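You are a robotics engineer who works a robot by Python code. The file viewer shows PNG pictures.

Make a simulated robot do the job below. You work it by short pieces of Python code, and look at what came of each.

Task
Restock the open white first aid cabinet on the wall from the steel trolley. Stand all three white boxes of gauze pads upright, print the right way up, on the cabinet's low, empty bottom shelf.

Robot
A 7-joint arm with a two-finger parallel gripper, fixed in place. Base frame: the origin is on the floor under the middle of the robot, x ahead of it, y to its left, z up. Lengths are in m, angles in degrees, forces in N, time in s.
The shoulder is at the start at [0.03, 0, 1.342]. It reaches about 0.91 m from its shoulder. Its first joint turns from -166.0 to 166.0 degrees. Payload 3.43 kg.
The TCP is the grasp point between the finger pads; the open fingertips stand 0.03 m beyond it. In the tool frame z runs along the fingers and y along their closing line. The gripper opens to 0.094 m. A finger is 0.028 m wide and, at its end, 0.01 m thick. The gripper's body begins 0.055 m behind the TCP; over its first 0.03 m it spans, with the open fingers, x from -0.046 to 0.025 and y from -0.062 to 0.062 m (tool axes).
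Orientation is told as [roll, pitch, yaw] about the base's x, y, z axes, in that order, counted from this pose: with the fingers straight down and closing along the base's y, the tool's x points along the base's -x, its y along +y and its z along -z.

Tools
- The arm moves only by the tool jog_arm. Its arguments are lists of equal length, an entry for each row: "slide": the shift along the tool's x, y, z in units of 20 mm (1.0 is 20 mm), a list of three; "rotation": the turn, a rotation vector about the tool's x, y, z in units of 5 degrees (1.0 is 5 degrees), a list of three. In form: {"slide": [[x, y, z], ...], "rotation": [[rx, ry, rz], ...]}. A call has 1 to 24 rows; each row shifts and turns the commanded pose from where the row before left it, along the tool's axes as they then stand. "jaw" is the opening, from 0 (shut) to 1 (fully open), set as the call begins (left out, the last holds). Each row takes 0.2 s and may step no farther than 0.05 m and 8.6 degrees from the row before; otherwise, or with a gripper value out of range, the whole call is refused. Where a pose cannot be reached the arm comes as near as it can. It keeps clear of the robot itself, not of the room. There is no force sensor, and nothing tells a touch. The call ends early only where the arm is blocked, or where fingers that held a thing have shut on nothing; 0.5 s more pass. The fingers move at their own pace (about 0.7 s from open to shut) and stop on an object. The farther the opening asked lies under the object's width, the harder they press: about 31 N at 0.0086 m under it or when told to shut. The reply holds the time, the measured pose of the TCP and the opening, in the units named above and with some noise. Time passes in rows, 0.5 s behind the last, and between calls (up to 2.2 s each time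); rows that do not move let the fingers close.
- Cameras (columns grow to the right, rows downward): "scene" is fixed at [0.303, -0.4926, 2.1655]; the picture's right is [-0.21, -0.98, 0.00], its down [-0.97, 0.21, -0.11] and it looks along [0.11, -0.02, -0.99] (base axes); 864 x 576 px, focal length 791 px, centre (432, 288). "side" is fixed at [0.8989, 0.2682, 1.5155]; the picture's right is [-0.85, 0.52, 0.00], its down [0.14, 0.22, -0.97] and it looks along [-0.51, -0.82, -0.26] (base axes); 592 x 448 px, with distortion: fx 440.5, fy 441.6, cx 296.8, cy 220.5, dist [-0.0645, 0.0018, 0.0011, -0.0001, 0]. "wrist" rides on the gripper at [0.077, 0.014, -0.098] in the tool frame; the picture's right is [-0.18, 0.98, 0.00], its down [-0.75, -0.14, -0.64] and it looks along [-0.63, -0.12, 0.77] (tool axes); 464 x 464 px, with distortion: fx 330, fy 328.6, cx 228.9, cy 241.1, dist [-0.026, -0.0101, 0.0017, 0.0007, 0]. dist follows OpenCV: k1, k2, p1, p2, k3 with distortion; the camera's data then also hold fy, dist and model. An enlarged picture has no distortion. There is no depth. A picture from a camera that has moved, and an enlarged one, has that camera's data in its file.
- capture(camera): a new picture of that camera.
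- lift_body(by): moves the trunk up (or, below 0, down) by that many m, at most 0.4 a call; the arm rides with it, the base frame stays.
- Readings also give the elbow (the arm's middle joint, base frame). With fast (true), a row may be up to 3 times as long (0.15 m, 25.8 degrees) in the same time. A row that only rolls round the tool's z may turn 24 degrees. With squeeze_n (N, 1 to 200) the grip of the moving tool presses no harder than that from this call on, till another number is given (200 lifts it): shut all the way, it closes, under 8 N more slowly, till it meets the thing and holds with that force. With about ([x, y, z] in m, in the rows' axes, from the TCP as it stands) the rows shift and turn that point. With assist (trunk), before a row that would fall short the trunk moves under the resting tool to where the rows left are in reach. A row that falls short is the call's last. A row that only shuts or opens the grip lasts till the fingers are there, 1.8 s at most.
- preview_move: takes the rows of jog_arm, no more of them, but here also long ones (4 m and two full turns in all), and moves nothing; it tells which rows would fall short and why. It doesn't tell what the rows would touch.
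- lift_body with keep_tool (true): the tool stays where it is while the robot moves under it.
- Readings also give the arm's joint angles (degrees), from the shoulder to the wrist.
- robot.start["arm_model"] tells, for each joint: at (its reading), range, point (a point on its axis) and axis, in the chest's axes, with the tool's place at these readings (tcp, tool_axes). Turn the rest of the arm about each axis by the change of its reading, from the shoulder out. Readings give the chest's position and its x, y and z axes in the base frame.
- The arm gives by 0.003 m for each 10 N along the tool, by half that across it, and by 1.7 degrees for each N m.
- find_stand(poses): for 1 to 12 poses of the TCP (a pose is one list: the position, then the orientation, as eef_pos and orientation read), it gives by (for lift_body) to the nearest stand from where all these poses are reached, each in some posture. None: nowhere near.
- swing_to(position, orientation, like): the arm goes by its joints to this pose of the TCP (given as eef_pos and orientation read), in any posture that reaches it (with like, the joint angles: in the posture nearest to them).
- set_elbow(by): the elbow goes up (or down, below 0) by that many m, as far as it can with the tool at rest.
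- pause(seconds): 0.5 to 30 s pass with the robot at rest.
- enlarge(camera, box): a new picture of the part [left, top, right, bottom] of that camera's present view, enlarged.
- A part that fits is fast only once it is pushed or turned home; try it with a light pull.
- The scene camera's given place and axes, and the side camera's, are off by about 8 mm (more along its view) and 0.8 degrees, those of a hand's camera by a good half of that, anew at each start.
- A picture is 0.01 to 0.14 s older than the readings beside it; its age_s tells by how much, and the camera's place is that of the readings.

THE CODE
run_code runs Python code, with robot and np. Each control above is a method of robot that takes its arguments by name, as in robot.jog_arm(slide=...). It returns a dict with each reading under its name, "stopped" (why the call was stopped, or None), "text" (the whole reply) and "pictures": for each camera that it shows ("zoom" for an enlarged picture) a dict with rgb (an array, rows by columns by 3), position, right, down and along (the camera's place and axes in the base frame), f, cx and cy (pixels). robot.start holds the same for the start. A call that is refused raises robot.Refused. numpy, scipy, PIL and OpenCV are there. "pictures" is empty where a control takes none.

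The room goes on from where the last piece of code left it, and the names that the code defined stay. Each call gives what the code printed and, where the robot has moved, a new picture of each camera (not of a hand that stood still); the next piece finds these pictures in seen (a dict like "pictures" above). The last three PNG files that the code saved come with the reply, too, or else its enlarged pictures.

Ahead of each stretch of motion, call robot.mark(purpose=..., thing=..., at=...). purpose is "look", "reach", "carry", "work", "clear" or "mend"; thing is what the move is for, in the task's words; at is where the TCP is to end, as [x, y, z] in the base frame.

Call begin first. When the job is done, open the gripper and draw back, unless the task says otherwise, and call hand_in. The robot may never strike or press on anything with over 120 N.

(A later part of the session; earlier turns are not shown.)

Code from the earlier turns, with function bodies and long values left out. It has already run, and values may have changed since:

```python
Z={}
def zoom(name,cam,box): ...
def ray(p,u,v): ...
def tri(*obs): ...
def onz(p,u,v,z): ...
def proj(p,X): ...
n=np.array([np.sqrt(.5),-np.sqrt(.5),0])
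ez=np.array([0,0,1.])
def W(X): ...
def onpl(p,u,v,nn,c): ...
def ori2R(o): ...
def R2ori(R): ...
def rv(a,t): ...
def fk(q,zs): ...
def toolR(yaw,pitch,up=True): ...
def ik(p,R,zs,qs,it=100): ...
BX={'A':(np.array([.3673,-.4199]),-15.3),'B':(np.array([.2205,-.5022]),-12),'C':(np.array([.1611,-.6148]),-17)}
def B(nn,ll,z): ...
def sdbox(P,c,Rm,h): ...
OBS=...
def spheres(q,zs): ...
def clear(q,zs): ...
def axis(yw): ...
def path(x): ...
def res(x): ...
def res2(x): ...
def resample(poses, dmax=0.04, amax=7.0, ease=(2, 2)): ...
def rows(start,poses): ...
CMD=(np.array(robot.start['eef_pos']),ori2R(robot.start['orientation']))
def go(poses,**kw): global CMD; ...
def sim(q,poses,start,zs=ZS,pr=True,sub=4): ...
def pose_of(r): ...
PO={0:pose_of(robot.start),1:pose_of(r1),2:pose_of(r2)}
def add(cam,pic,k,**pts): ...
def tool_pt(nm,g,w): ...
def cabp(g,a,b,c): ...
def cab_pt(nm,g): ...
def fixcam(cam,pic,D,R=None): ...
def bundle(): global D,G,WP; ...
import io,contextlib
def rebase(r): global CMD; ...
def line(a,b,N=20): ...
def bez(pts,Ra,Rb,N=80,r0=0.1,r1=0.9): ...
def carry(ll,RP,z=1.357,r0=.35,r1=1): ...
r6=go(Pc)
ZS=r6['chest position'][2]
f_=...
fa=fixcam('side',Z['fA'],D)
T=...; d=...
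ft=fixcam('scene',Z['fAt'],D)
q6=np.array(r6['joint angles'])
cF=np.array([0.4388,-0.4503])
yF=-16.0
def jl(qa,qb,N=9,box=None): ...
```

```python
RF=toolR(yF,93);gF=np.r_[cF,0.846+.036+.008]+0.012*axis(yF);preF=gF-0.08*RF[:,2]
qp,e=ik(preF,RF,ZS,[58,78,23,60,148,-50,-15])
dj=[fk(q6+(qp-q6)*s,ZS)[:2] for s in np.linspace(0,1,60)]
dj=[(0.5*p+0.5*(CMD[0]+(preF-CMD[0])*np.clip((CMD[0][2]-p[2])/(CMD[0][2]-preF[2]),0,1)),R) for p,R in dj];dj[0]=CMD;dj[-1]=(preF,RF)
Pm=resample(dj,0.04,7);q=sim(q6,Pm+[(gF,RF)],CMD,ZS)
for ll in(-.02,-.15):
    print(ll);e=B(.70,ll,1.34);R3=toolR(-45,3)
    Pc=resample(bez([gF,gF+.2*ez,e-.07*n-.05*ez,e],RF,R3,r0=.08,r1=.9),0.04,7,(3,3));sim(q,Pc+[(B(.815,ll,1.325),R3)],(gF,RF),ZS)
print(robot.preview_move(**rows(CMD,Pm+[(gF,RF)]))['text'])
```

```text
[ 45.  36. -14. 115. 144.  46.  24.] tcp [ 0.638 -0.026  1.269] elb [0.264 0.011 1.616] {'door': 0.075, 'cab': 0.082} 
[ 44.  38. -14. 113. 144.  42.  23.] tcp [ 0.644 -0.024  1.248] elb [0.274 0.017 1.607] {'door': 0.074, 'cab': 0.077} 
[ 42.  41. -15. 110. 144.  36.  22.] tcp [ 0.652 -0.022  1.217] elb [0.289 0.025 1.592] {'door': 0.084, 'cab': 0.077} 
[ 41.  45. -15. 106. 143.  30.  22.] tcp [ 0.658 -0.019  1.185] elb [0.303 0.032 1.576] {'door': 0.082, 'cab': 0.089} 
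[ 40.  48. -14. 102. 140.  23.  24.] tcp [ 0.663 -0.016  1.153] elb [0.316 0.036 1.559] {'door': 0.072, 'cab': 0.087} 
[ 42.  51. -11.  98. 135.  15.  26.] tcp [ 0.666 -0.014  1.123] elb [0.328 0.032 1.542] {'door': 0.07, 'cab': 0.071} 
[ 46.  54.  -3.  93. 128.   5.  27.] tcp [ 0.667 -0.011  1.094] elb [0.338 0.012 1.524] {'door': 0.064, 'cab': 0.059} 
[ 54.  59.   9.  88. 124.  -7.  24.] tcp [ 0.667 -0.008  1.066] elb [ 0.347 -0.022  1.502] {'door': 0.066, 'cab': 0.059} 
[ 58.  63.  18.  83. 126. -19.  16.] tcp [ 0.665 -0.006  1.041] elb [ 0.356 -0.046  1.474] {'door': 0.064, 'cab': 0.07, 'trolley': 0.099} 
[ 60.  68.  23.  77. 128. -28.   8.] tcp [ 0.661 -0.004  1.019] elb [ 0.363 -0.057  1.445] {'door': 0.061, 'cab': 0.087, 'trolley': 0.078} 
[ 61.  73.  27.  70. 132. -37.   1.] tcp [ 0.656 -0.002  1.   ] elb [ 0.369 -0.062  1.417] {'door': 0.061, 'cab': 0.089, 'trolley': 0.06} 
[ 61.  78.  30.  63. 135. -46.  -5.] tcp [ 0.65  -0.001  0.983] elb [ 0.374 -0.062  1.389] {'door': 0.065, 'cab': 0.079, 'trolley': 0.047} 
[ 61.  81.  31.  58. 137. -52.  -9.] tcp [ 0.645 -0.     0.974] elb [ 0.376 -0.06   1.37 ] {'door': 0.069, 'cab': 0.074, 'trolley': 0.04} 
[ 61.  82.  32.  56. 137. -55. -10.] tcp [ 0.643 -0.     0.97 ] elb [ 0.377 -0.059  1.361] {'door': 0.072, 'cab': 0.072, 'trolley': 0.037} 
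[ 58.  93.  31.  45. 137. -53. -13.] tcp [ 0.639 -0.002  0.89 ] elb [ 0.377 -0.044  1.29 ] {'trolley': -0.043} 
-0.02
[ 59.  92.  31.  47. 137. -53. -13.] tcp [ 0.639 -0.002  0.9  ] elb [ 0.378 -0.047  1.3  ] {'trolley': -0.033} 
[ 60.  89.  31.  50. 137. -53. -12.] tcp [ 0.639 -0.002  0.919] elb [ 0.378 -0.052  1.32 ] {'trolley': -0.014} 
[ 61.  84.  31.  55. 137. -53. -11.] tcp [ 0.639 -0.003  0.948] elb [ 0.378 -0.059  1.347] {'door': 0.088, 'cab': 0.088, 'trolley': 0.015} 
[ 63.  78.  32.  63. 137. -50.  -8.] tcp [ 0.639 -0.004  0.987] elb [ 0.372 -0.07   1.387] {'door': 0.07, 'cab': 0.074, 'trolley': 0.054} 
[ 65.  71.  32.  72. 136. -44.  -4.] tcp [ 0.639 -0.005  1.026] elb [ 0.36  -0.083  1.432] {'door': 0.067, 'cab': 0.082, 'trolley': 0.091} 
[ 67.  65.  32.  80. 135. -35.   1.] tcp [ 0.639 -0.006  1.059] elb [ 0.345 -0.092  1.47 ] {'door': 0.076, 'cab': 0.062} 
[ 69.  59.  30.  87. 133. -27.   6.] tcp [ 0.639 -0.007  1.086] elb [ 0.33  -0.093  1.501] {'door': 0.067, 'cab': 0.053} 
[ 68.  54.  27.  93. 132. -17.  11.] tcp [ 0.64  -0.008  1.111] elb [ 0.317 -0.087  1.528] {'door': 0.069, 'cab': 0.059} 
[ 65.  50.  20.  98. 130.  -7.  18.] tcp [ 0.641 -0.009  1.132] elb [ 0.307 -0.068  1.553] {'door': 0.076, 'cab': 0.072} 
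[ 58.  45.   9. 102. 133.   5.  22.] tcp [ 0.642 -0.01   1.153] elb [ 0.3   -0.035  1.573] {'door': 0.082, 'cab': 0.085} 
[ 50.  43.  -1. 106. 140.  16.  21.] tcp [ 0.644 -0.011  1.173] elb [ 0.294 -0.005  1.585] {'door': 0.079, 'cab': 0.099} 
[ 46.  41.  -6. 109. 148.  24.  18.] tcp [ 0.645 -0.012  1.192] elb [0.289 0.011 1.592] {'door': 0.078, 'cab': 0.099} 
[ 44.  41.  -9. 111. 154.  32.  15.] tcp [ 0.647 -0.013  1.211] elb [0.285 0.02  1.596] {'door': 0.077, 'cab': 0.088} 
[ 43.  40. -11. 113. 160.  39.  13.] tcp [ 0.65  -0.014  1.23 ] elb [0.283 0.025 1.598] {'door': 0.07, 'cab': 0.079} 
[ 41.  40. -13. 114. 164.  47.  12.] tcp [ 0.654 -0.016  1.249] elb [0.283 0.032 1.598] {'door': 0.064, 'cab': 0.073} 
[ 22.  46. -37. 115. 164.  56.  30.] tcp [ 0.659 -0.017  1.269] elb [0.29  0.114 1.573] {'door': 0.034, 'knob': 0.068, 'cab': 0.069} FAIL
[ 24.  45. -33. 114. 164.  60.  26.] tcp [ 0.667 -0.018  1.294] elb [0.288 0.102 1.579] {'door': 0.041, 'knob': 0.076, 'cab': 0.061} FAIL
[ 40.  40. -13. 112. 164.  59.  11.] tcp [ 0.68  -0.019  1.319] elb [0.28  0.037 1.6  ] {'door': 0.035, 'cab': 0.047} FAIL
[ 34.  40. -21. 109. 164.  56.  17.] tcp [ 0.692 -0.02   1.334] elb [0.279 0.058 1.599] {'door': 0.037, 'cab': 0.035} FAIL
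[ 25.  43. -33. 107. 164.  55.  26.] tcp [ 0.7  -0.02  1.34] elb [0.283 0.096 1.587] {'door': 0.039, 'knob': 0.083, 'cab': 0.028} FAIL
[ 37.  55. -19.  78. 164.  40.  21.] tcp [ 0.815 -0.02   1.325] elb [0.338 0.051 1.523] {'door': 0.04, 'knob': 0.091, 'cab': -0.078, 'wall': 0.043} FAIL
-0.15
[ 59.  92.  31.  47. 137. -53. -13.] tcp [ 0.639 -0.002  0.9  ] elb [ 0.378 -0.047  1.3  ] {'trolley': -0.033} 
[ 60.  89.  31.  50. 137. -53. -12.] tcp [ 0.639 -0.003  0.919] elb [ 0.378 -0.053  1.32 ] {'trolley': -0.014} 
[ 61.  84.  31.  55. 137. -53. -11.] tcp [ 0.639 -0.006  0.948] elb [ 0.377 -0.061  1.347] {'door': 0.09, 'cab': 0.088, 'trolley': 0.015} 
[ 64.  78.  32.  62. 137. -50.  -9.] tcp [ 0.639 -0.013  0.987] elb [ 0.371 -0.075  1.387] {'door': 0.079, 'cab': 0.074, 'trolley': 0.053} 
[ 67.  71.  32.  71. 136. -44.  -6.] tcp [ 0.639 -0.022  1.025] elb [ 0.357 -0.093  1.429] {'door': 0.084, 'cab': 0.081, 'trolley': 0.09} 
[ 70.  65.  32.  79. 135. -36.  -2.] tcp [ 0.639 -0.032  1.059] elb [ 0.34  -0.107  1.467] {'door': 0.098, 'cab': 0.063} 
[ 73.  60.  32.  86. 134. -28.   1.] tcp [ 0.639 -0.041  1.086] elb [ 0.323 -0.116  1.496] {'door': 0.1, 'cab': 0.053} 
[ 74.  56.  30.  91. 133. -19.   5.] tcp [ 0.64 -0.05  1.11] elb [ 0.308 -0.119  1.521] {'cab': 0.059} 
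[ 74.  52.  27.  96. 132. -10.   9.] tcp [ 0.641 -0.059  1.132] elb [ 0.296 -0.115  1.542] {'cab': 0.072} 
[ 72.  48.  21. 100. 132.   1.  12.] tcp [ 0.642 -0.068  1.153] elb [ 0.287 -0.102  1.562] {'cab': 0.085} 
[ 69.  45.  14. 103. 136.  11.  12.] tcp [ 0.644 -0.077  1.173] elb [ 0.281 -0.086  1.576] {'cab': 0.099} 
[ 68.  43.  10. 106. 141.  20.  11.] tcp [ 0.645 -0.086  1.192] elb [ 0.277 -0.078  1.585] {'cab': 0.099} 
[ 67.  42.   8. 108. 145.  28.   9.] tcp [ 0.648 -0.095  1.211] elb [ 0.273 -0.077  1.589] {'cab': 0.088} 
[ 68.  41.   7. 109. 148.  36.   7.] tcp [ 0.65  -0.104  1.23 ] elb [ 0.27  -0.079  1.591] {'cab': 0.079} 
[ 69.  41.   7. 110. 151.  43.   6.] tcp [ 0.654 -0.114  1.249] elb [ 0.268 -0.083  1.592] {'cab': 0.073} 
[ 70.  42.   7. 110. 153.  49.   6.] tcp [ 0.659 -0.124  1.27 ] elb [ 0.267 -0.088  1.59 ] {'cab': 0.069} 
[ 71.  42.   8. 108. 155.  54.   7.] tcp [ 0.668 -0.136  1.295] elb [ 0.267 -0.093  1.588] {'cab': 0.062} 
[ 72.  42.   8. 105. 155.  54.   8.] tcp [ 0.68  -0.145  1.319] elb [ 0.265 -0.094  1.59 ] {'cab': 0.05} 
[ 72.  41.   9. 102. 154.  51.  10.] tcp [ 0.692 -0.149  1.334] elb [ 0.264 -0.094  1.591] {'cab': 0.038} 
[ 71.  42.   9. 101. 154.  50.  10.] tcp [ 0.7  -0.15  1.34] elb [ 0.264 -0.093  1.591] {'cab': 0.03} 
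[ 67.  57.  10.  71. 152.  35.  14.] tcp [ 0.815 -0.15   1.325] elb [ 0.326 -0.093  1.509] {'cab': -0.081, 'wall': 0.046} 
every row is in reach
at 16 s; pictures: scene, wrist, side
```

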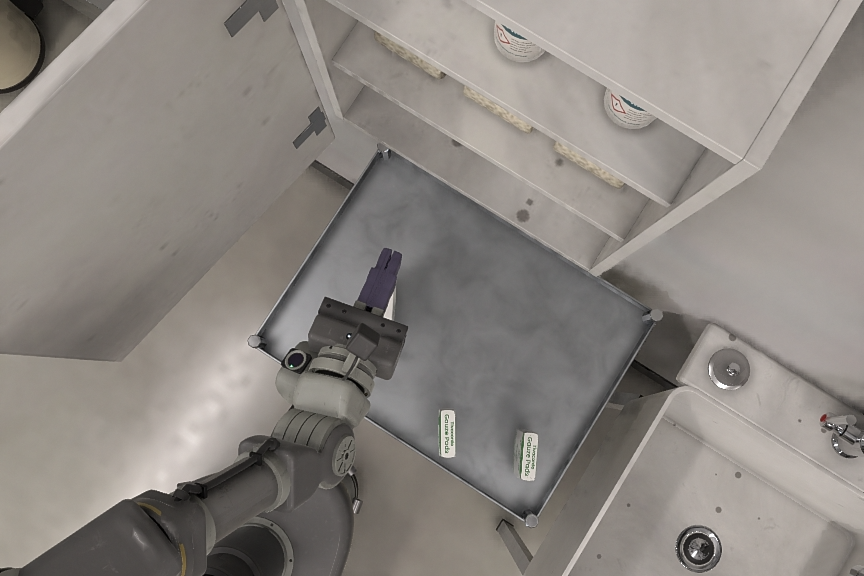

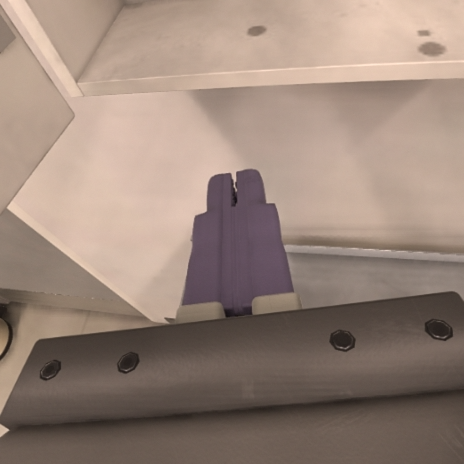

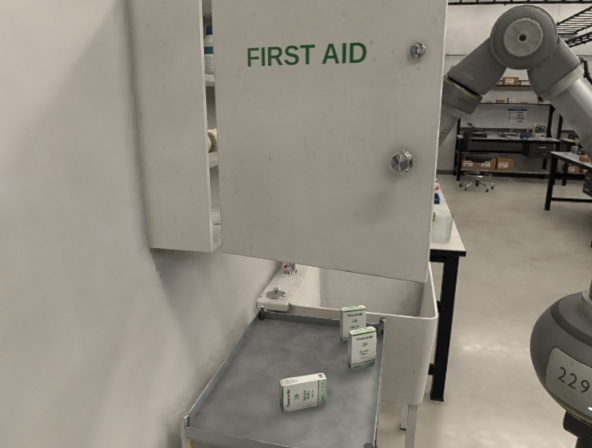

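```python
dj2=[(p,rv(ez,np.radians(-4)*np.sin(np.pi*s))@R) for (p,R),s in zip(dj,np.linspace(0,1,60))]
Pm=resample(dj2,0.04,7);ok=True
for dq in(-12,0,12):
  for dz in(-.03,0,.03):
    q,_=ik(*CMD,ZS+dz,q6+[dq,0,dq,0,0,0,0]);st=CMD;mn=1;j5=[]
    for pz in Pm:
        q=sim(q,[pz],st,ZS+dz,pr=False);st=pz;c=clear(q,ZS+dz);mn=min(mn,c['door'],c['cab']);j5.append(q[4])
    print(dq,dz,q.round(0),round(mn,3),round(min(j5)),round(max(j5)));ok&=(q[5]<0 and mn>.035)
if ok:
    robot.mark(purpose='mend',thing='fallen box of gauze pads',at=gF.round(3).tolist())
    r7=go(Pm,jaw=0.62,squeeze_n=200);PO[7]=pose_of(r7)
    zoom('t7','scene',[310,240,454,336]);zoom('s7','side',[230,290,390,420]);zoom('w7','wrist',[90,40,390,340])
```

```text
-12 -0.03 [ 63.  79.  36.  59. 134. -57.  -9.] 0.056 117 141
-12 0 [ 61.  83.  34.  56. 135. -55. -10.] 0.042 120 145
-12 0.03 [ 60.  86.  32.  52. 136. -54. -11.] 0.03 124 148
0 -0.03 [ 60.  78.  29.  59. 142. -55. -12.] 0.057 131 144
0 0 [ 59.  81.  27.  56. 143. -53. -13.] 0.057 134 148
0 0.03 [ 58.  85.  26.  52. 144. -52. -14.] 0.05 137 151
12 -0.03 [ 57.  76.  23.  59. 150. -53. -15.] 0.057 143 150
12 0 [ 56.  80.  21.  56. 151. -51. -16.] 0.057 146 153
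12 0.03 [ 55.  84.  19.  52. 153. -50. -18.] 0.057 149 156
at 16 s; pictures: none, as the robot has not moved
```

```python
robot.mark(purpose='mend',thing='fallen box of gauze pads',at=gF.round(3).tolist())
r7=go(Pm,jaw=0.62,squeeze_n=200);PO[7]=pose_of(r7)
zoom('t7','scene',[310,240,454,336]);zoom('s7','side',[230,290,390,420]);zoom('w7','wrist',[90,40,390,340])
```

```text
time_s: 19.4
eef_pos: [0.4548, -0.453, 0.9697]
orientation: [-0.2, -3.0, 163.8]
grip_width: 0.0584
joint angles: [59.0, 80.8, 27.6, 56.5, 142.8, -53.0, -12.2]
elbow: [0.2327, -0.3053, 1.3671]
joints allow a turn about the tool's z of: [190.0, -170.0]
trunk travel left (down, up): [-0.352, 0.238]
chest position: [0.0002, 0.0004, 1.3426]
chest axes: [[1.0, 0.0, -0.0002], [0.0, 1.0, 0.0003], [0.0002, -0.0003, 1.0]]
stopped None err [ 0.0004  0.0018 -0.0002] [ 0.19 -0.06 -0.21] tcpW [0.6419 0.0013 0.9697] elbowW [ 0.3804 -0.0513  1.3671]
t7 (576, 864, 3) 4747.6 732.0 288.0
s7 (450, 592, 3) 1496.8 250.1 -236.1
w7 (464, 464, 3) 499.1 214.8 312.9
at 19 s; pictures: scene, wrist, side, t7.png, s7.png, w7.png
```

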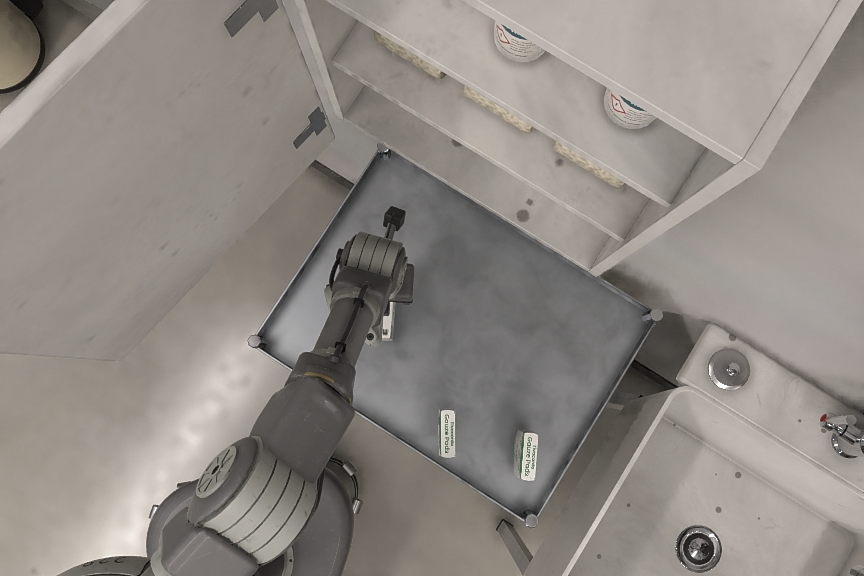

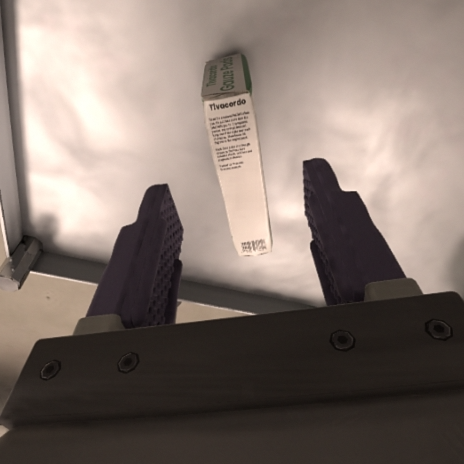

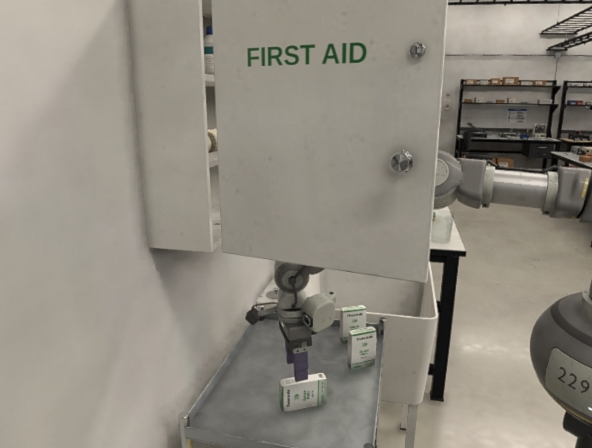

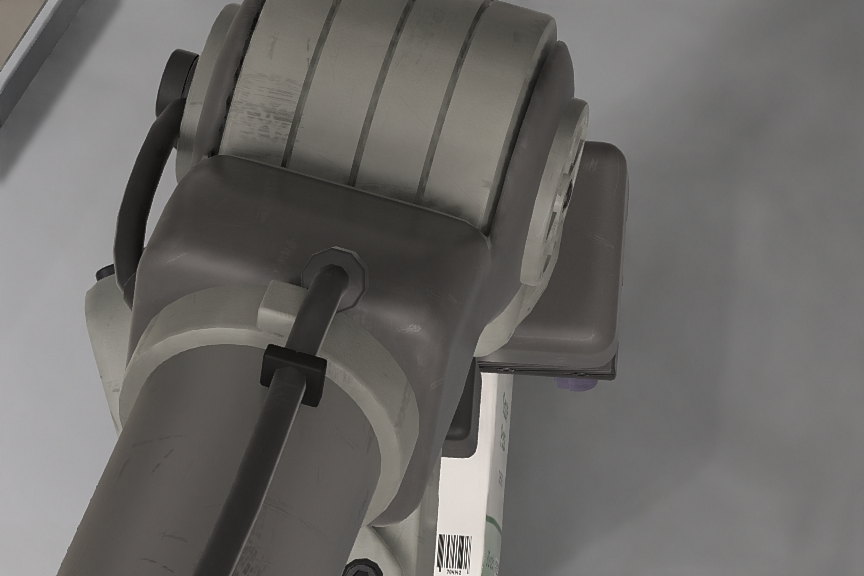

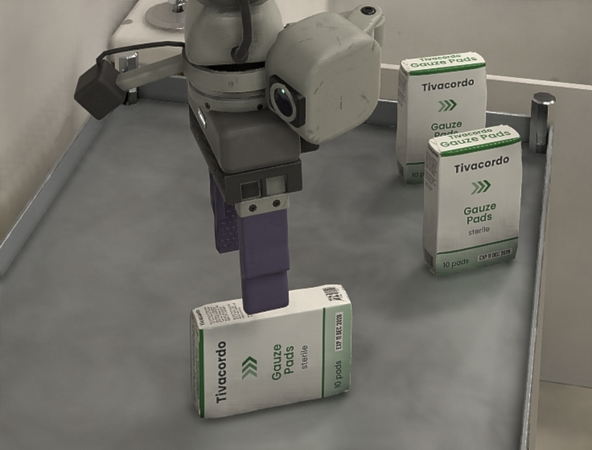

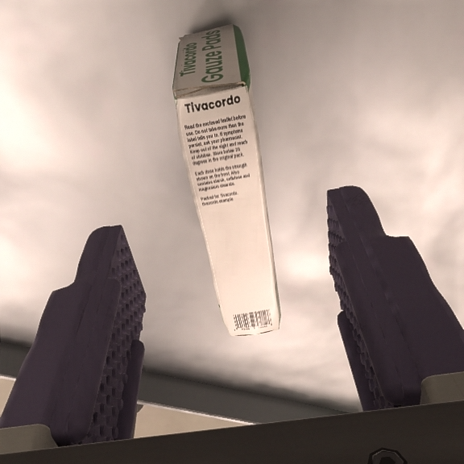

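```python
w7=fixcam('wrist',Z['w7'],D,PO[7][1])
a=onz(w7,212,94,.915);b=onz(w7,254,334,.915);print(a,b,(a+b)/2,np.degrees(np.arctan2(*(a-b)[1::-1])))
print('barcode',tri((w7,253,320),(fixcam('scene',Z['t7'],D),454,552),(fa,395,124)))
lat=np.cross(ez,axis(yF));off=((a+b)/2-np.r_[cF,0])@lat;print('lateral off',off);assert abs(off)<.004
gF=gF+0.5*off*lat
def grasp(g,R):
    r=go(resample(line(CMD,(g,R)),0.025,7,(1,2)))
    e=(g-np.array(r['eef_pos']))@R[:,1];print('lateral',e)
    t=(CMD[0]+(0.7*e if abs(e)>.0015 else 0)*R[:,1],R)
    return go([t]*5,jaw=0.2)
r8=grasp(gF,RF);PO[8]=pose_of(r8)
zoom('s8','side',[240,330,370,430]);zoom('w8','wrist',[90,40,390,340])
```

```text
[ 0.4891 -0.4653  0.915 ] [ 0.3917 -0.4364  0.915 ] [ 0.4404 -0.4508  0.915 ] -16.526390516448757
barcode (array([ 0.3987, -0.4404,  0.9146]), [0.0013, 0.0014, 0.0004])
lateral off -8.767416345887454e-05
time_s: 20.9
eef_pos: [0.4514, -0.4538, 0.8902]
orientation: [-0.2, -3.0, 163.9]
grip_width: 0.0584
joint angles: [57.3, 92.4, 27.7, 45.3, 141.1, -51.7, -14.7]
elbow: [0.2382, -0.2961, 1.2912]
joints allow a turn about the tool's z of: [190.0, -160.0]
trunk travel left (down, up): [-0.352, 0.238]
chest position: [0.0002, 0.0005, 1.3426]
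chest axes: [[1.0, 0.0, -0.0002], [0.0, 1.0, 0.0002], [0.0002, -0.0002, 1.0]]
stopped None err [ 0.0011 -0.0002  0.0002] [ 0.19 -0.06 -0.11] tcpW [ 0.6401 -0.0017  0.8902] elbowW [ 0.3778 -0.0409  1.2912]
lateral 0.0001524518292395307
time_s: 22.4
eef_pos: [0.451, -0.4539, 0.8901]
orientation: [-0.2, -3.0, 163.9]
grip_width: 0.0273
joint angles: [57.4, 92.3, 27.7, 45.4, 141.1, -51.7, -14.6]
elbow: [0.2413, -0.2961, 1.2934]
joints allow a turn about the tool's z of: [190.0, -160.0]
trunk travel left (down, up): [-0.352, 0.238]
chest position: [0.0002, 0.0005, 1.3426]
chest axes: [[1.0, 0.0, -0.0002], [0.0, 1.0, 0.0002], [0.0002, -0.0002, 1.0]]
stopped None err [ 0.0007 -0.0003  0.0001] [ 0.19 -0.06 -0.11] tcpW [ 0.6399 -0.0021  0.8901] elbowW [ 0.38   -0.0387  1.2934]
s8 (450, 592, 3) 1933.3 259.1 -480.9
w8 (464, 464, 3) 499.1 214.8 312.9
at 22 s; pictures: scene, wrist, side, s8.png, w8.png
```

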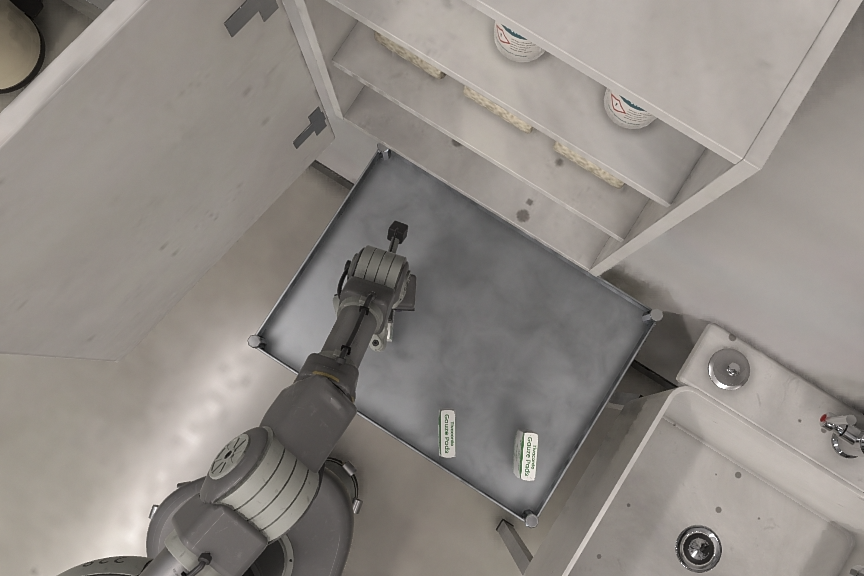

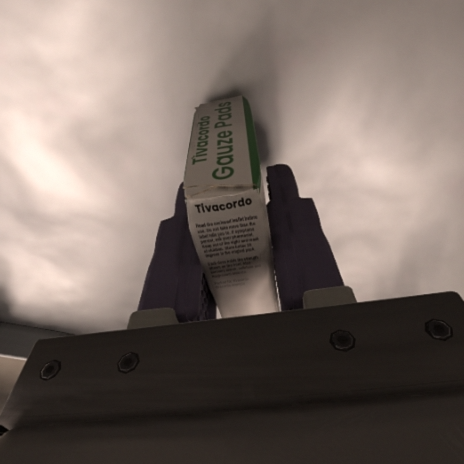

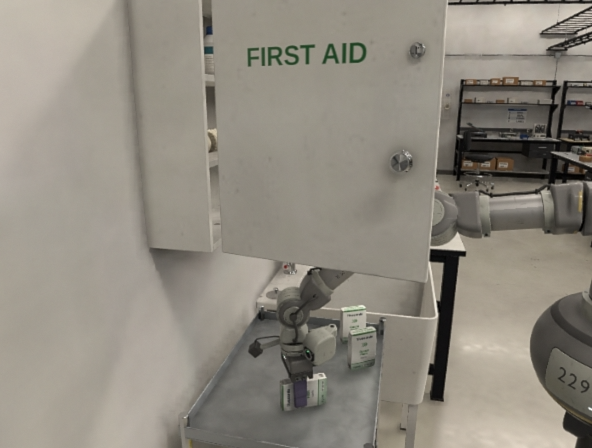

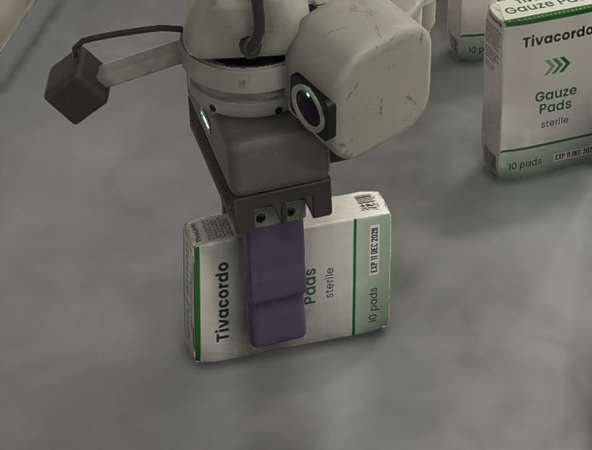

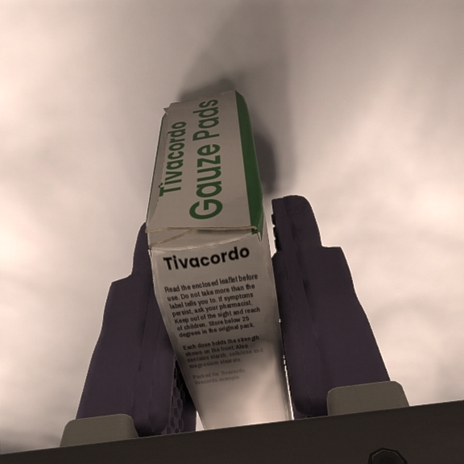

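```python
V8=dict(seen)
R3=toolR(-45,3);e=B(.70,-.148,1.340);p=CMD[0]
Pc=resample(bez([p,p+.2*ez,e-.07*n-.05*ez,e],CMD[1],R3,r0=.08,r1=.9),0.04,7,(3,3))
robot.mark(purpose='carry',thing='first box of gauze pads',at=B(.813,-.148,1.325).round(3).tolist())
r9=go(Pc);PO[9]=pose_of(r9)
zoom('t9','scene',[430,170,610,320]);zoom('w9','wrist',[90,40,390,340]);zoom('w9b','wrist',[0,20,240,260])
```

```text
time_s: 26.9
eef_pos: [0.3888, -0.6023, 1.3389]
orientation: [1.1, 87.1, 136.2]
grip_width: 0.0273
joint angles: [73.9, 41.9, 12.1, 100.8, 154.2, 49.0, 8.0]
elbow: [0.1149, -0.2566, 1.5874]
joints allow a turn about the tool's z of: [210.0, -230.0]
trunk travel left (down, up): [-0.352, 0.238]
chest position: [0.0001, 0.0005, 1.3425]
chest axes: [[1.0, 0.0, -0.0001], [0.0, 1.0, 0.0002], [0.0001, -0.0002, 1.0]]
stopped None err [-0.0015 -0.0027 -0.0011] [-0.11 -0.03  0.1 ] tcpW [ 0.7008 -0.151   1.3389] elbowW [ 0.2627 -0.1002  1.5874]
t9 (576, 864, 3) 3038.5 94.1 453.1
w9 (464, 464, 3) 499.1 214.8 312.9
w9b (464, 464, 3) 610.2 442.3 428.8
at 27 s; pictures: scene, wrist, side, t9.png, w9.png, w9b.png
```

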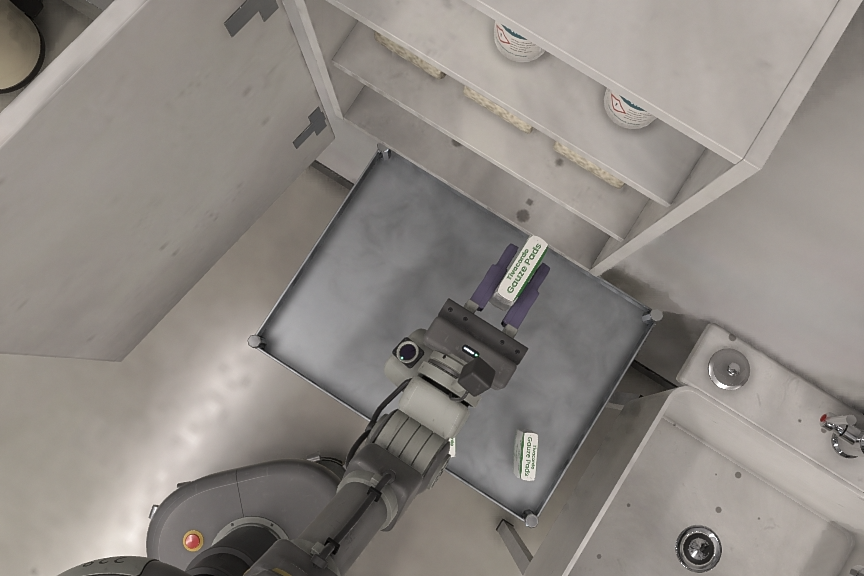

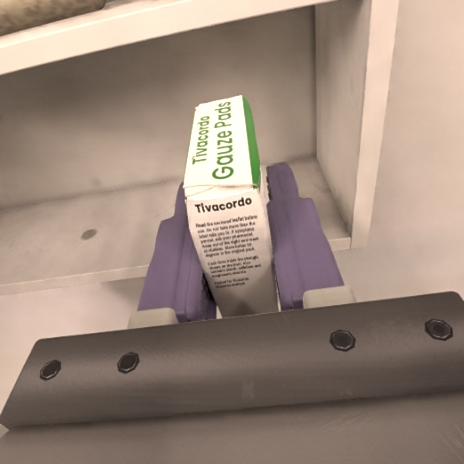

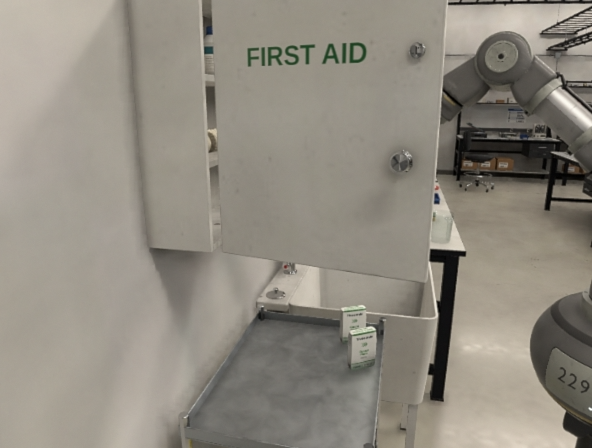

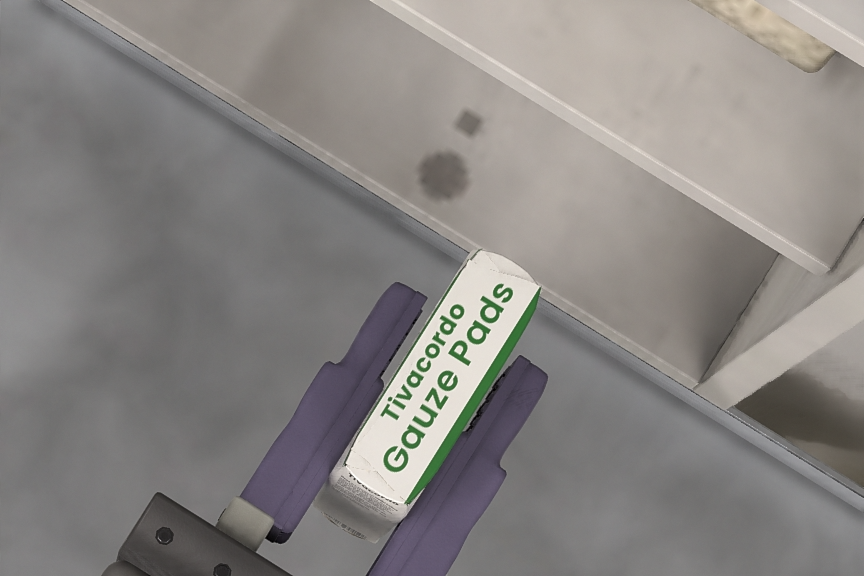

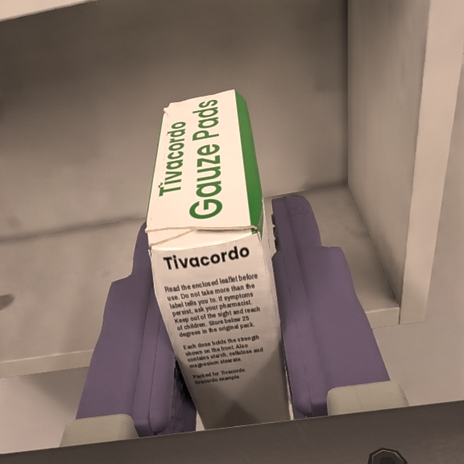

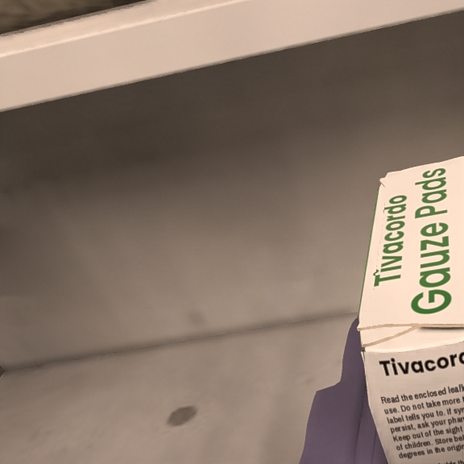

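```python
V9=dict(seen)
add('wrist',Z['w9b'],9,spot3=(182.5,415.5))
add('wrist',Z['w9'],9,cFR=(400,304),cBRo=(425,321))
add('scene',Z['t9'],9,s1=(164.5,536))
with contextlib.redirect_stdout(io.StringIO()) as f_: bundle()
print(f_.getvalue().split('AG [')[0])
wb=fixcam('wrist',Z['w9b'],D,PO[9][1]);w9=fixcam('wrist',Z['w9'],D,PO[9][1]);t9=fixcam('scene',Z['t9'],D)
print('underside',[W(onpl(wb,*uv,n,G['cn']+G['sn'])) for uv in[(0,113),(463,11)]])
print('back',[W(onz(wb,*uv,G['cz'])) for uv in[(10,368),(350,314)]])
print('box top G,s',[(W(tri((w9,*a),(t9,*b))[0])) for a,b in[((207,209),(396,460)),((209,104),(503,292))]])
```

```text
big side 0 fLm [ 2.4 -0.7]
  big scene 1 fLp [-0.  -2.3]
  big scene 2 fLp [ 2.4 -0.2]
  big side 2 fLp [-0.5  2.3]
  big wrist 1 fRp [-3.2  0.2]
  big wrist 1 fRm [-3.1  0.4]
  big wrist 2 fLm [2.2 0.6]
{'scene': array([-0.002 , -0.0087, -0.0013, -0.0009, -0.0025, -0.0091]), 'side': array([ 0.0008, -0.0018,  0.0013, -0.0014,  0.0026,  0.0001]), 'wrist': array([-0.0019,  0.0034, -0.0033,  0.0049, -0.0035, -0.0036])}
{'a': (0.0135, 0.0003), 'sx': (0.0241, 0.0005), 'sz': (-0.0646, 0.0004), 'sy1': (0.0394, 0.0003), 'sy2': (0.0216, 0.0003), 'sy0': (-0.0003, 0.0003), 'zp': (0.8935, 0.0012), 'cn': (0.7697, 0.0007), 'cl': (0.1193, 0.0008), 'cz': (1.2621, 0.0008), 'cw': (0.3373, 0.001), 'ct': (0.0113, 0.0006), 'cyaw': (0.0044, 0.0023), 'sn': (0.0085, 0.0014), 'sh': (0.1375, 0.0045), 'st': (0.0116, 0.0027), 'gap': (0.0015, 0.0009)}

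underside [array([ 0.7782, -0.0404,  1.4009]), array([ 0.7782, -0.1632,  1.4007])]
back [array([0.8891, 0.1206, 1.2621]), array([ 0.8861, -0.0833,  1.2621])]
box top G,s [array([ 0.6846, -0.1517,  1.3792]), array([ 0.7368, -0.152 ,  1.3793])]
at 27 s; pictures: none, as the robot has not moved
```

```python
def insert(nn,ll,z,R):
    p=CMD[0];a=B(nn-.02,ll,p[2]);e=B(nn,ll,z)
    P=resample(line(CMD,(a,R)),0.025,7,(1,1))
    P+=[(B(nn-.009,ll,p[2]-.002),R),(B(nn-.003,ll,z+.008),R),(B(nn,ll,z+.0035),R),(e,R)]
    return go(P)
r10=insert(.813,-.148,1.3245,R3);PO[10]=pose_of(r10)
zoom('t10','scene',[470,150,650,300]);zoom('w10','wrist',[90,40,390,340])
```

```text
time_s: 29.2
eef_pos: [0.4695, -0.6812, 1.3269]
orientation: [1.1, 87.1, 136.1]
grip_width: 0.0273
joint angles: [68.1, 56.9, 12.4, 71.4, 152.1, 34.9, 11.8]
elbow: [0.1602, -0.3004, 1.5113]
joints allow a turn about the tool's z of: [220.0, -230.0]
trunk travel left (down, up): [-0.352, 0.238]
chest position: [-0.0002, 0.0009, 1.3425]
chest axes: [[1.0, 0.0, 0.0001], [0.0, 1.0, -0.0001], [-0.0001, 0.0001, 1.0]]
stopped None err [-0.0007 -0.0017  0.0024] [-0.11 -0.03  0.  ] tcpW [ 0.8137 -0.1497  1.3269] elbowW [ 0.3257 -0.0991  1.5113]
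t10 (576, 864, 3) 3038.5 -59.5 529.9
w10 (464, 464, 3) 499.1 214.8 312.9
at 29 s; pictures: scene, wrist, side, t10.png, w10.png
```

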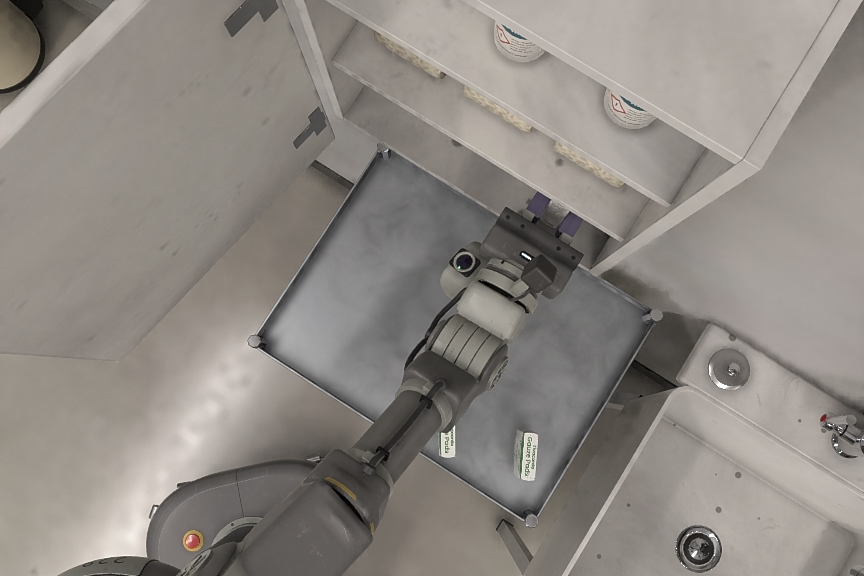

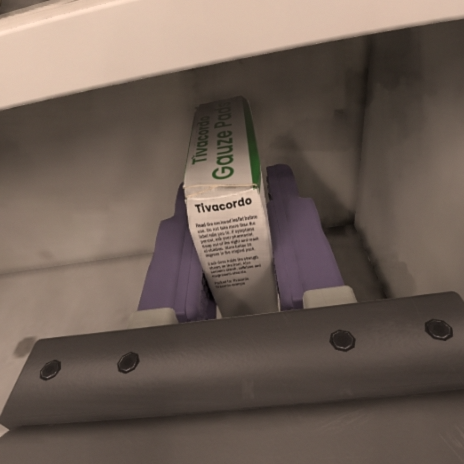

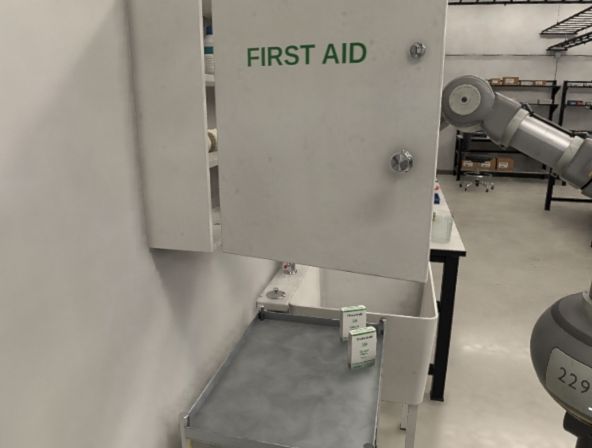

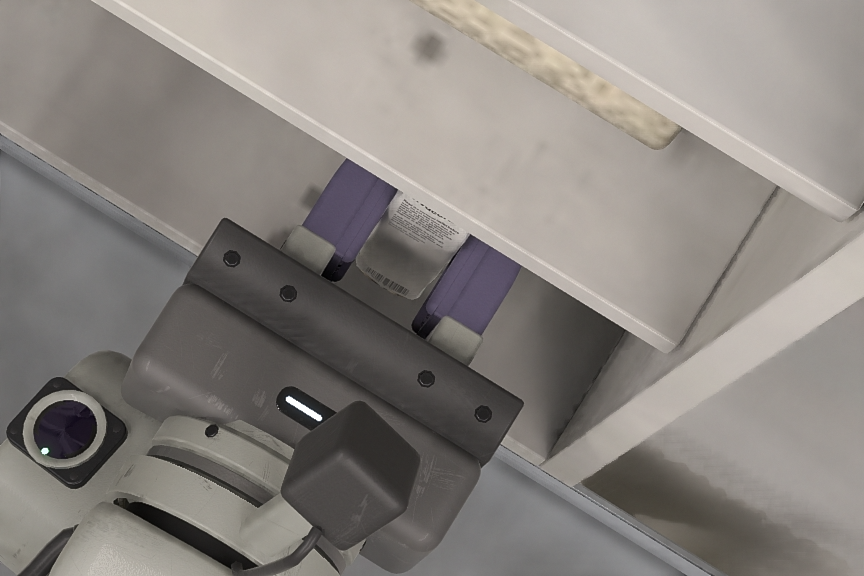

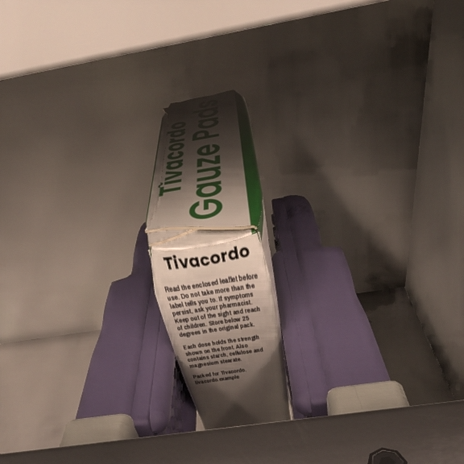

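```python
r11=go([(CMD[0]-.002*ez,CMD[1])])
zoom('w11','wrist',[90,40,390,340])
robot.mark(purpose='clear',thing='first box of gauze pads',at=B(.72,-.148,1.33).round(3).tolist())
r12=go([CMD],jaw=0.56)
zoom('t12','scene',[470,150,650,300]);zoom('w12','wrist',[90,40,390,340])
```

```text
time_s: 29.7
eef_pos: [0.4695, -0.6811, 1.3269]
orientation: [2.1, 87.2, 137.1]
grip_width: 0.0273
joint angles: [68.1, 57.0, 12.3, 71.4, 152.2, 35.0, 11.7]
elbow: [0.1602, -0.3004, 1.5113]
joints allow a turn about the tool's z of: [220.0, -230.0]
trunk travel left (down, up): [-0.352, 0.238]
chest position: [-0.0002, 0.001, 1.3426]
chest axes: [[1.0, 0.0, 0.0001], [0.0, 1.0, -0.0002], [-0.0001, 0.0002, 1.0]]
stopped None err [-0.0007 -0.0016  0.0044] [-0.22 -0.07  0.  ] tcpW [ 0.8136 -0.1496  1.3269] elbowW [ 0.3257 -0.0991  1.5113]
w11 (464, 464, 3) 499.1 214.8 312.9
time_s: 31.0
eef_pos: [0.4679, -0.68, 1.3227]
orientation: [1.8, 87.1, 137.0]
grip_width: 0.0524
joint angles: [68.1, 57.2, 12.3, 71.6, 152.3, 35.5, 11.5]
elbow: [0.1586, -0.2984, 1.5069]
joints allow a turn about the tool's z of: [220.0, -230.0]
trunk travel left (down, up): [-0.352, 0.238]
chest position: [0.0001, 0.0005, 1.3425]
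chest axes: [[1.0, 0.0, -0.0001], [0.0, 1.0, 0.0002], [0.0001, -0.0002, 1.0]]
stopped None err [-0.0023 -0.0005  0.0002] [-0.14 -0.01  0.2 ] tcpW [ 0.8117 -0.15    1.3227] elbowW [ 0.3231 -0.0989  1.5069]
t12 (576, 864, 3) 3038.5 -59.5 529.9
w12 (464, 464, 3) 499.1 214.8 312.9
at 31 s; pictures: scene, wrist, side, w11.png, t12.png, w12.png
```

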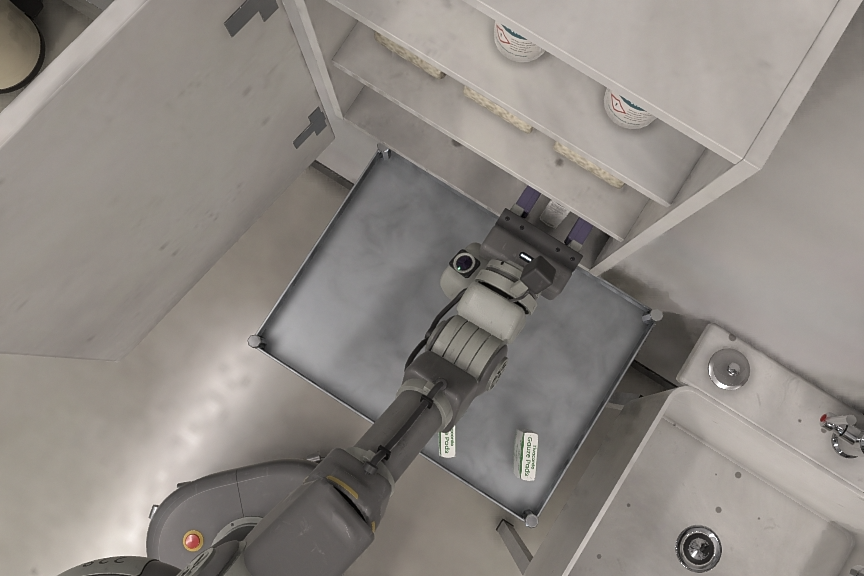

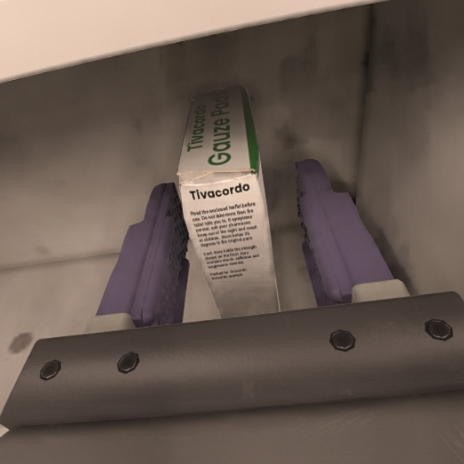

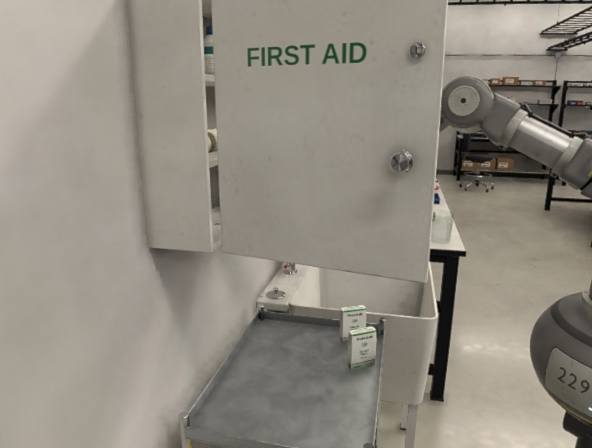

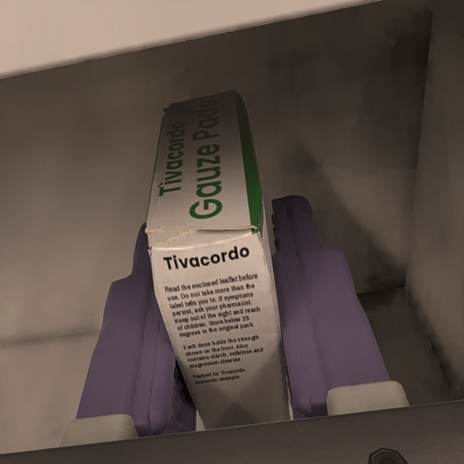

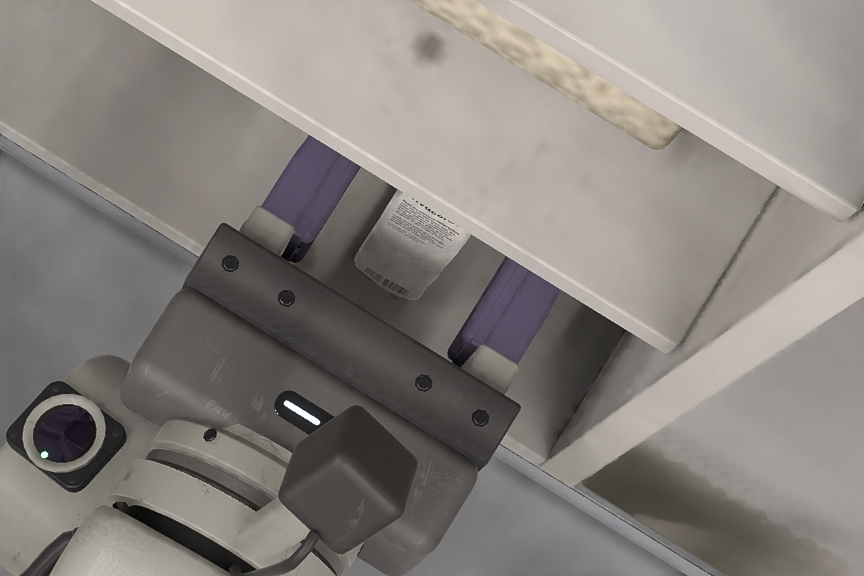

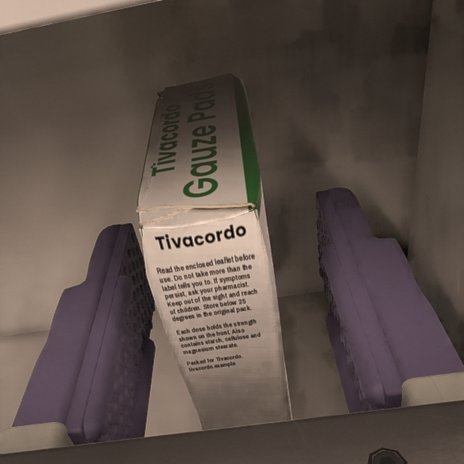

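```python
for k in 'BC':
    c=np.mean([WP[k+s] for s in('_fl','_fr','_bl','_br','_top')],0);d=WP[k+'_fl']+WP[k+'_bl']-WP[k+'_fr']-WP[k+'_br']
    BX[k]=(c[:2],np.degrees(np.arctan2(d[1],d[0])));print(k,c,BX[k][1])
def plan_next(k,z,back,th,r):
    ax=axis(BX[k][1]);R=toolR(BX[k][1],th);g=np.r_[BX[k][0],z]-back*ax;pre=g-.08*ax+.05*ez
    out=(CMD[0]-.09*n+.004*ez,CMD[1]);Pa=resample(line(CMD,out),0.03,7,(2,1))
    Pb=resample(bez([out[0],out[0]-.09*n-.03*ez,pre+.12*ez-.01*ax,pre],out[1],R,r0=0,r1=.8),0.045,7,(1,2))
    q=sim(np.array(r['joint angles']),Pa,CMD,ZS,pr=False);q=sim(q,Pb+[(g,R)],out,ZS)
    return Pa,Pb,g,R,q
Pa,Pb,gB,RB,q=plan_next('B',.920,.009,20,r12)
pv=robot.preview_move(**rows(CMD,Pa+Pb+[(gB,RB)]))['text'];print(pv)
if pv=='every row is in reach' and q[0]>55 and q[5]>0:
    r13=go(Pa);V13=r13['pictures'];zoom('w13','wrist',[0,0,464,464])
    robot.mark(purpose='reach',thing='second box of gauze pads',at=gB.round(3).tolist())
    r14=go(Pb,jaw=0.62);PO[14]=pose_of(r14)
    zoom('t14','scene',[470,150,650,300]);zoom('w14','wrist',[160,85,340,265])
```

```text
B [ 0.2262 -0.503   0.9489] -12.084329267607387
C [ 0.1673 -0.6149  0.9491] -17.362066000990897
[ 73.  45.  11. 100. 154.  50.   8.] tcp [ 0.704 -0.149  1.318] elb [ 0.272 -0.105  1.577] {'cab': 0.026} 
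[ 76.  44.  11. 105. 147.  54.  10.] tcp [ 0.668 -0.156  1.297] elb [ 0.262 -0.118  1.58 ] {'cab': 0.058} 
[ 80.  44.  10. 109. 138.  58.  12.] tcp [ 0.636 -0.165  1.272] elb [ 0.254 -0.135  1.577] {'cab': 0.087} 
[ 83.  46.   8. 111. 128.  60.  14.] tcp [ 0.605 -0.175  1.245] elb [ 0.249 -0.152  1.57 ] {} 
[ 86.  48.   6. 111. 119.  63.  15.] tcp [ 0.576 -0.186  1.216] elb [ 0.247 -0.17   1.558] {} 
[ 88.  51.   3. 110. 111.  65.  16.] tcp [ 0.549 -0.197  1.186] elb [ 0.246 -0.186  1.543] {} 
[ 90.  55.   1. 108. 104.  68.  16.] tcp [ 0.523 -0.207  1.155] elb [ 0.247 -0.203  1.524] {} 
[ 91.  59.  -1. 106.  99.  70.  16.] tcp [ 0.499 -0.218  1.122] elb [ 0.248 -0.218  1.5  ] {} 
[ 93.  63.  -3. 103.  95.  72.  14.] tcp [ 0.477 -0.228  1.088] elb [ 0.249 -0.233  1.474] {} 
[ 94.  68.  -4. 100.  93.  73.  12.] tcp [ 0.459 -0.236  1.051] elb [ 0.248 -0.247  1.442] {} 
[96. 74. -5. 96. 92. 74. 10.] tcp [ 0.445 -0.242  1.012] elb [ 0.246 -0.259  1.406] {'trolley': 0.092} 
[96. 78. -5. 93. 92. 74.  9.] tcp [ 0.441 -0.244  0.984] elb [ 0.246 -0.264  1.38 ] {'trolley': 0.064} 
[96. 81. -4. 91. 93. 74.  9.] tcp [ 0.441 -0.244  0.97 ] elb [ 0.246 -0.266  1.366] {'trolley': 0.05} 
[90. 89.  0. 81. 98. 68. 11.] tcp [ 0.508 -0.201  0.92 ] elb [ 0.277 -0.238  1.314] {'trolley': 0.0} 
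every row is in reach
time_s: 32.6
eef_pos: [0.4054, -0.6174, 1.3263]
orientation: [1.6, 87.2, 136.7]
grip_width: 0.0524
joint angles: [72.7, 45.8, 12.2, 95.6, 154.6, 47.7, 7.4]
elbow: [0.1225, -0.2702, 1.57]
joints allow a turn about the tool's z of: [210.0, -230.0]
trunk travel left (down, up): [-0.352, 0.238]
chest position: [0.0007, -0.0003, 1.3438]
chest axes: [[1.0, 0.0, -0.0001], [0.0, 1.0, 0.0003], [0.0001, -0.0003, 1.0]]
stopped None err [-0.0012 -0.0015 -0.0002] [-0.2  -0.09  0.1 ] tcpW [ 0.7232 -0.1499  1.3263] elbowW [ 0.2777 -0.1044  1.57  ]
w13 (464, 464, 3) 315.1 229.2 242.9
time_s: 35.7
eef_pos: [0.1397, -0.4863, 0.9683]
orientation: [-0.2, 70.3, 167.6]
grip_width: 0.0582
joint angles: [96.6, 80.7, -4.1, 91.1, 92.6, 73.8, 8.9]
elbow: [-0.0176, -0.3628, 1.3666]
joints allow a turn about the tool's z of: [160.0, -180.0]
trunk travel left (down, up): [-0.352, 0.238]
chest position: [0.0006, -0.0002, 1.3438]
chest axes: [[1.0, 0.0, 0.0], [0.0, 1.0, 0.0002], [0.0, -0.0002, 1.0]]
stopped None err [ 0.0005 -0.0019 -0.0017] [ 0.   -0.31 -0.13] tcpW [ 0.4426 -0.2451  0.9683] elbowW [ 0.2441 -0.269   1.3666]
t14 (576, 864, 3) 3038.5 -59.5 529.9
w14 (464, 464, 3) 837.8 177.9 403.1
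at 36 s; pictures: scene, wrist, side, w13.png, t14.png, w14.png
```

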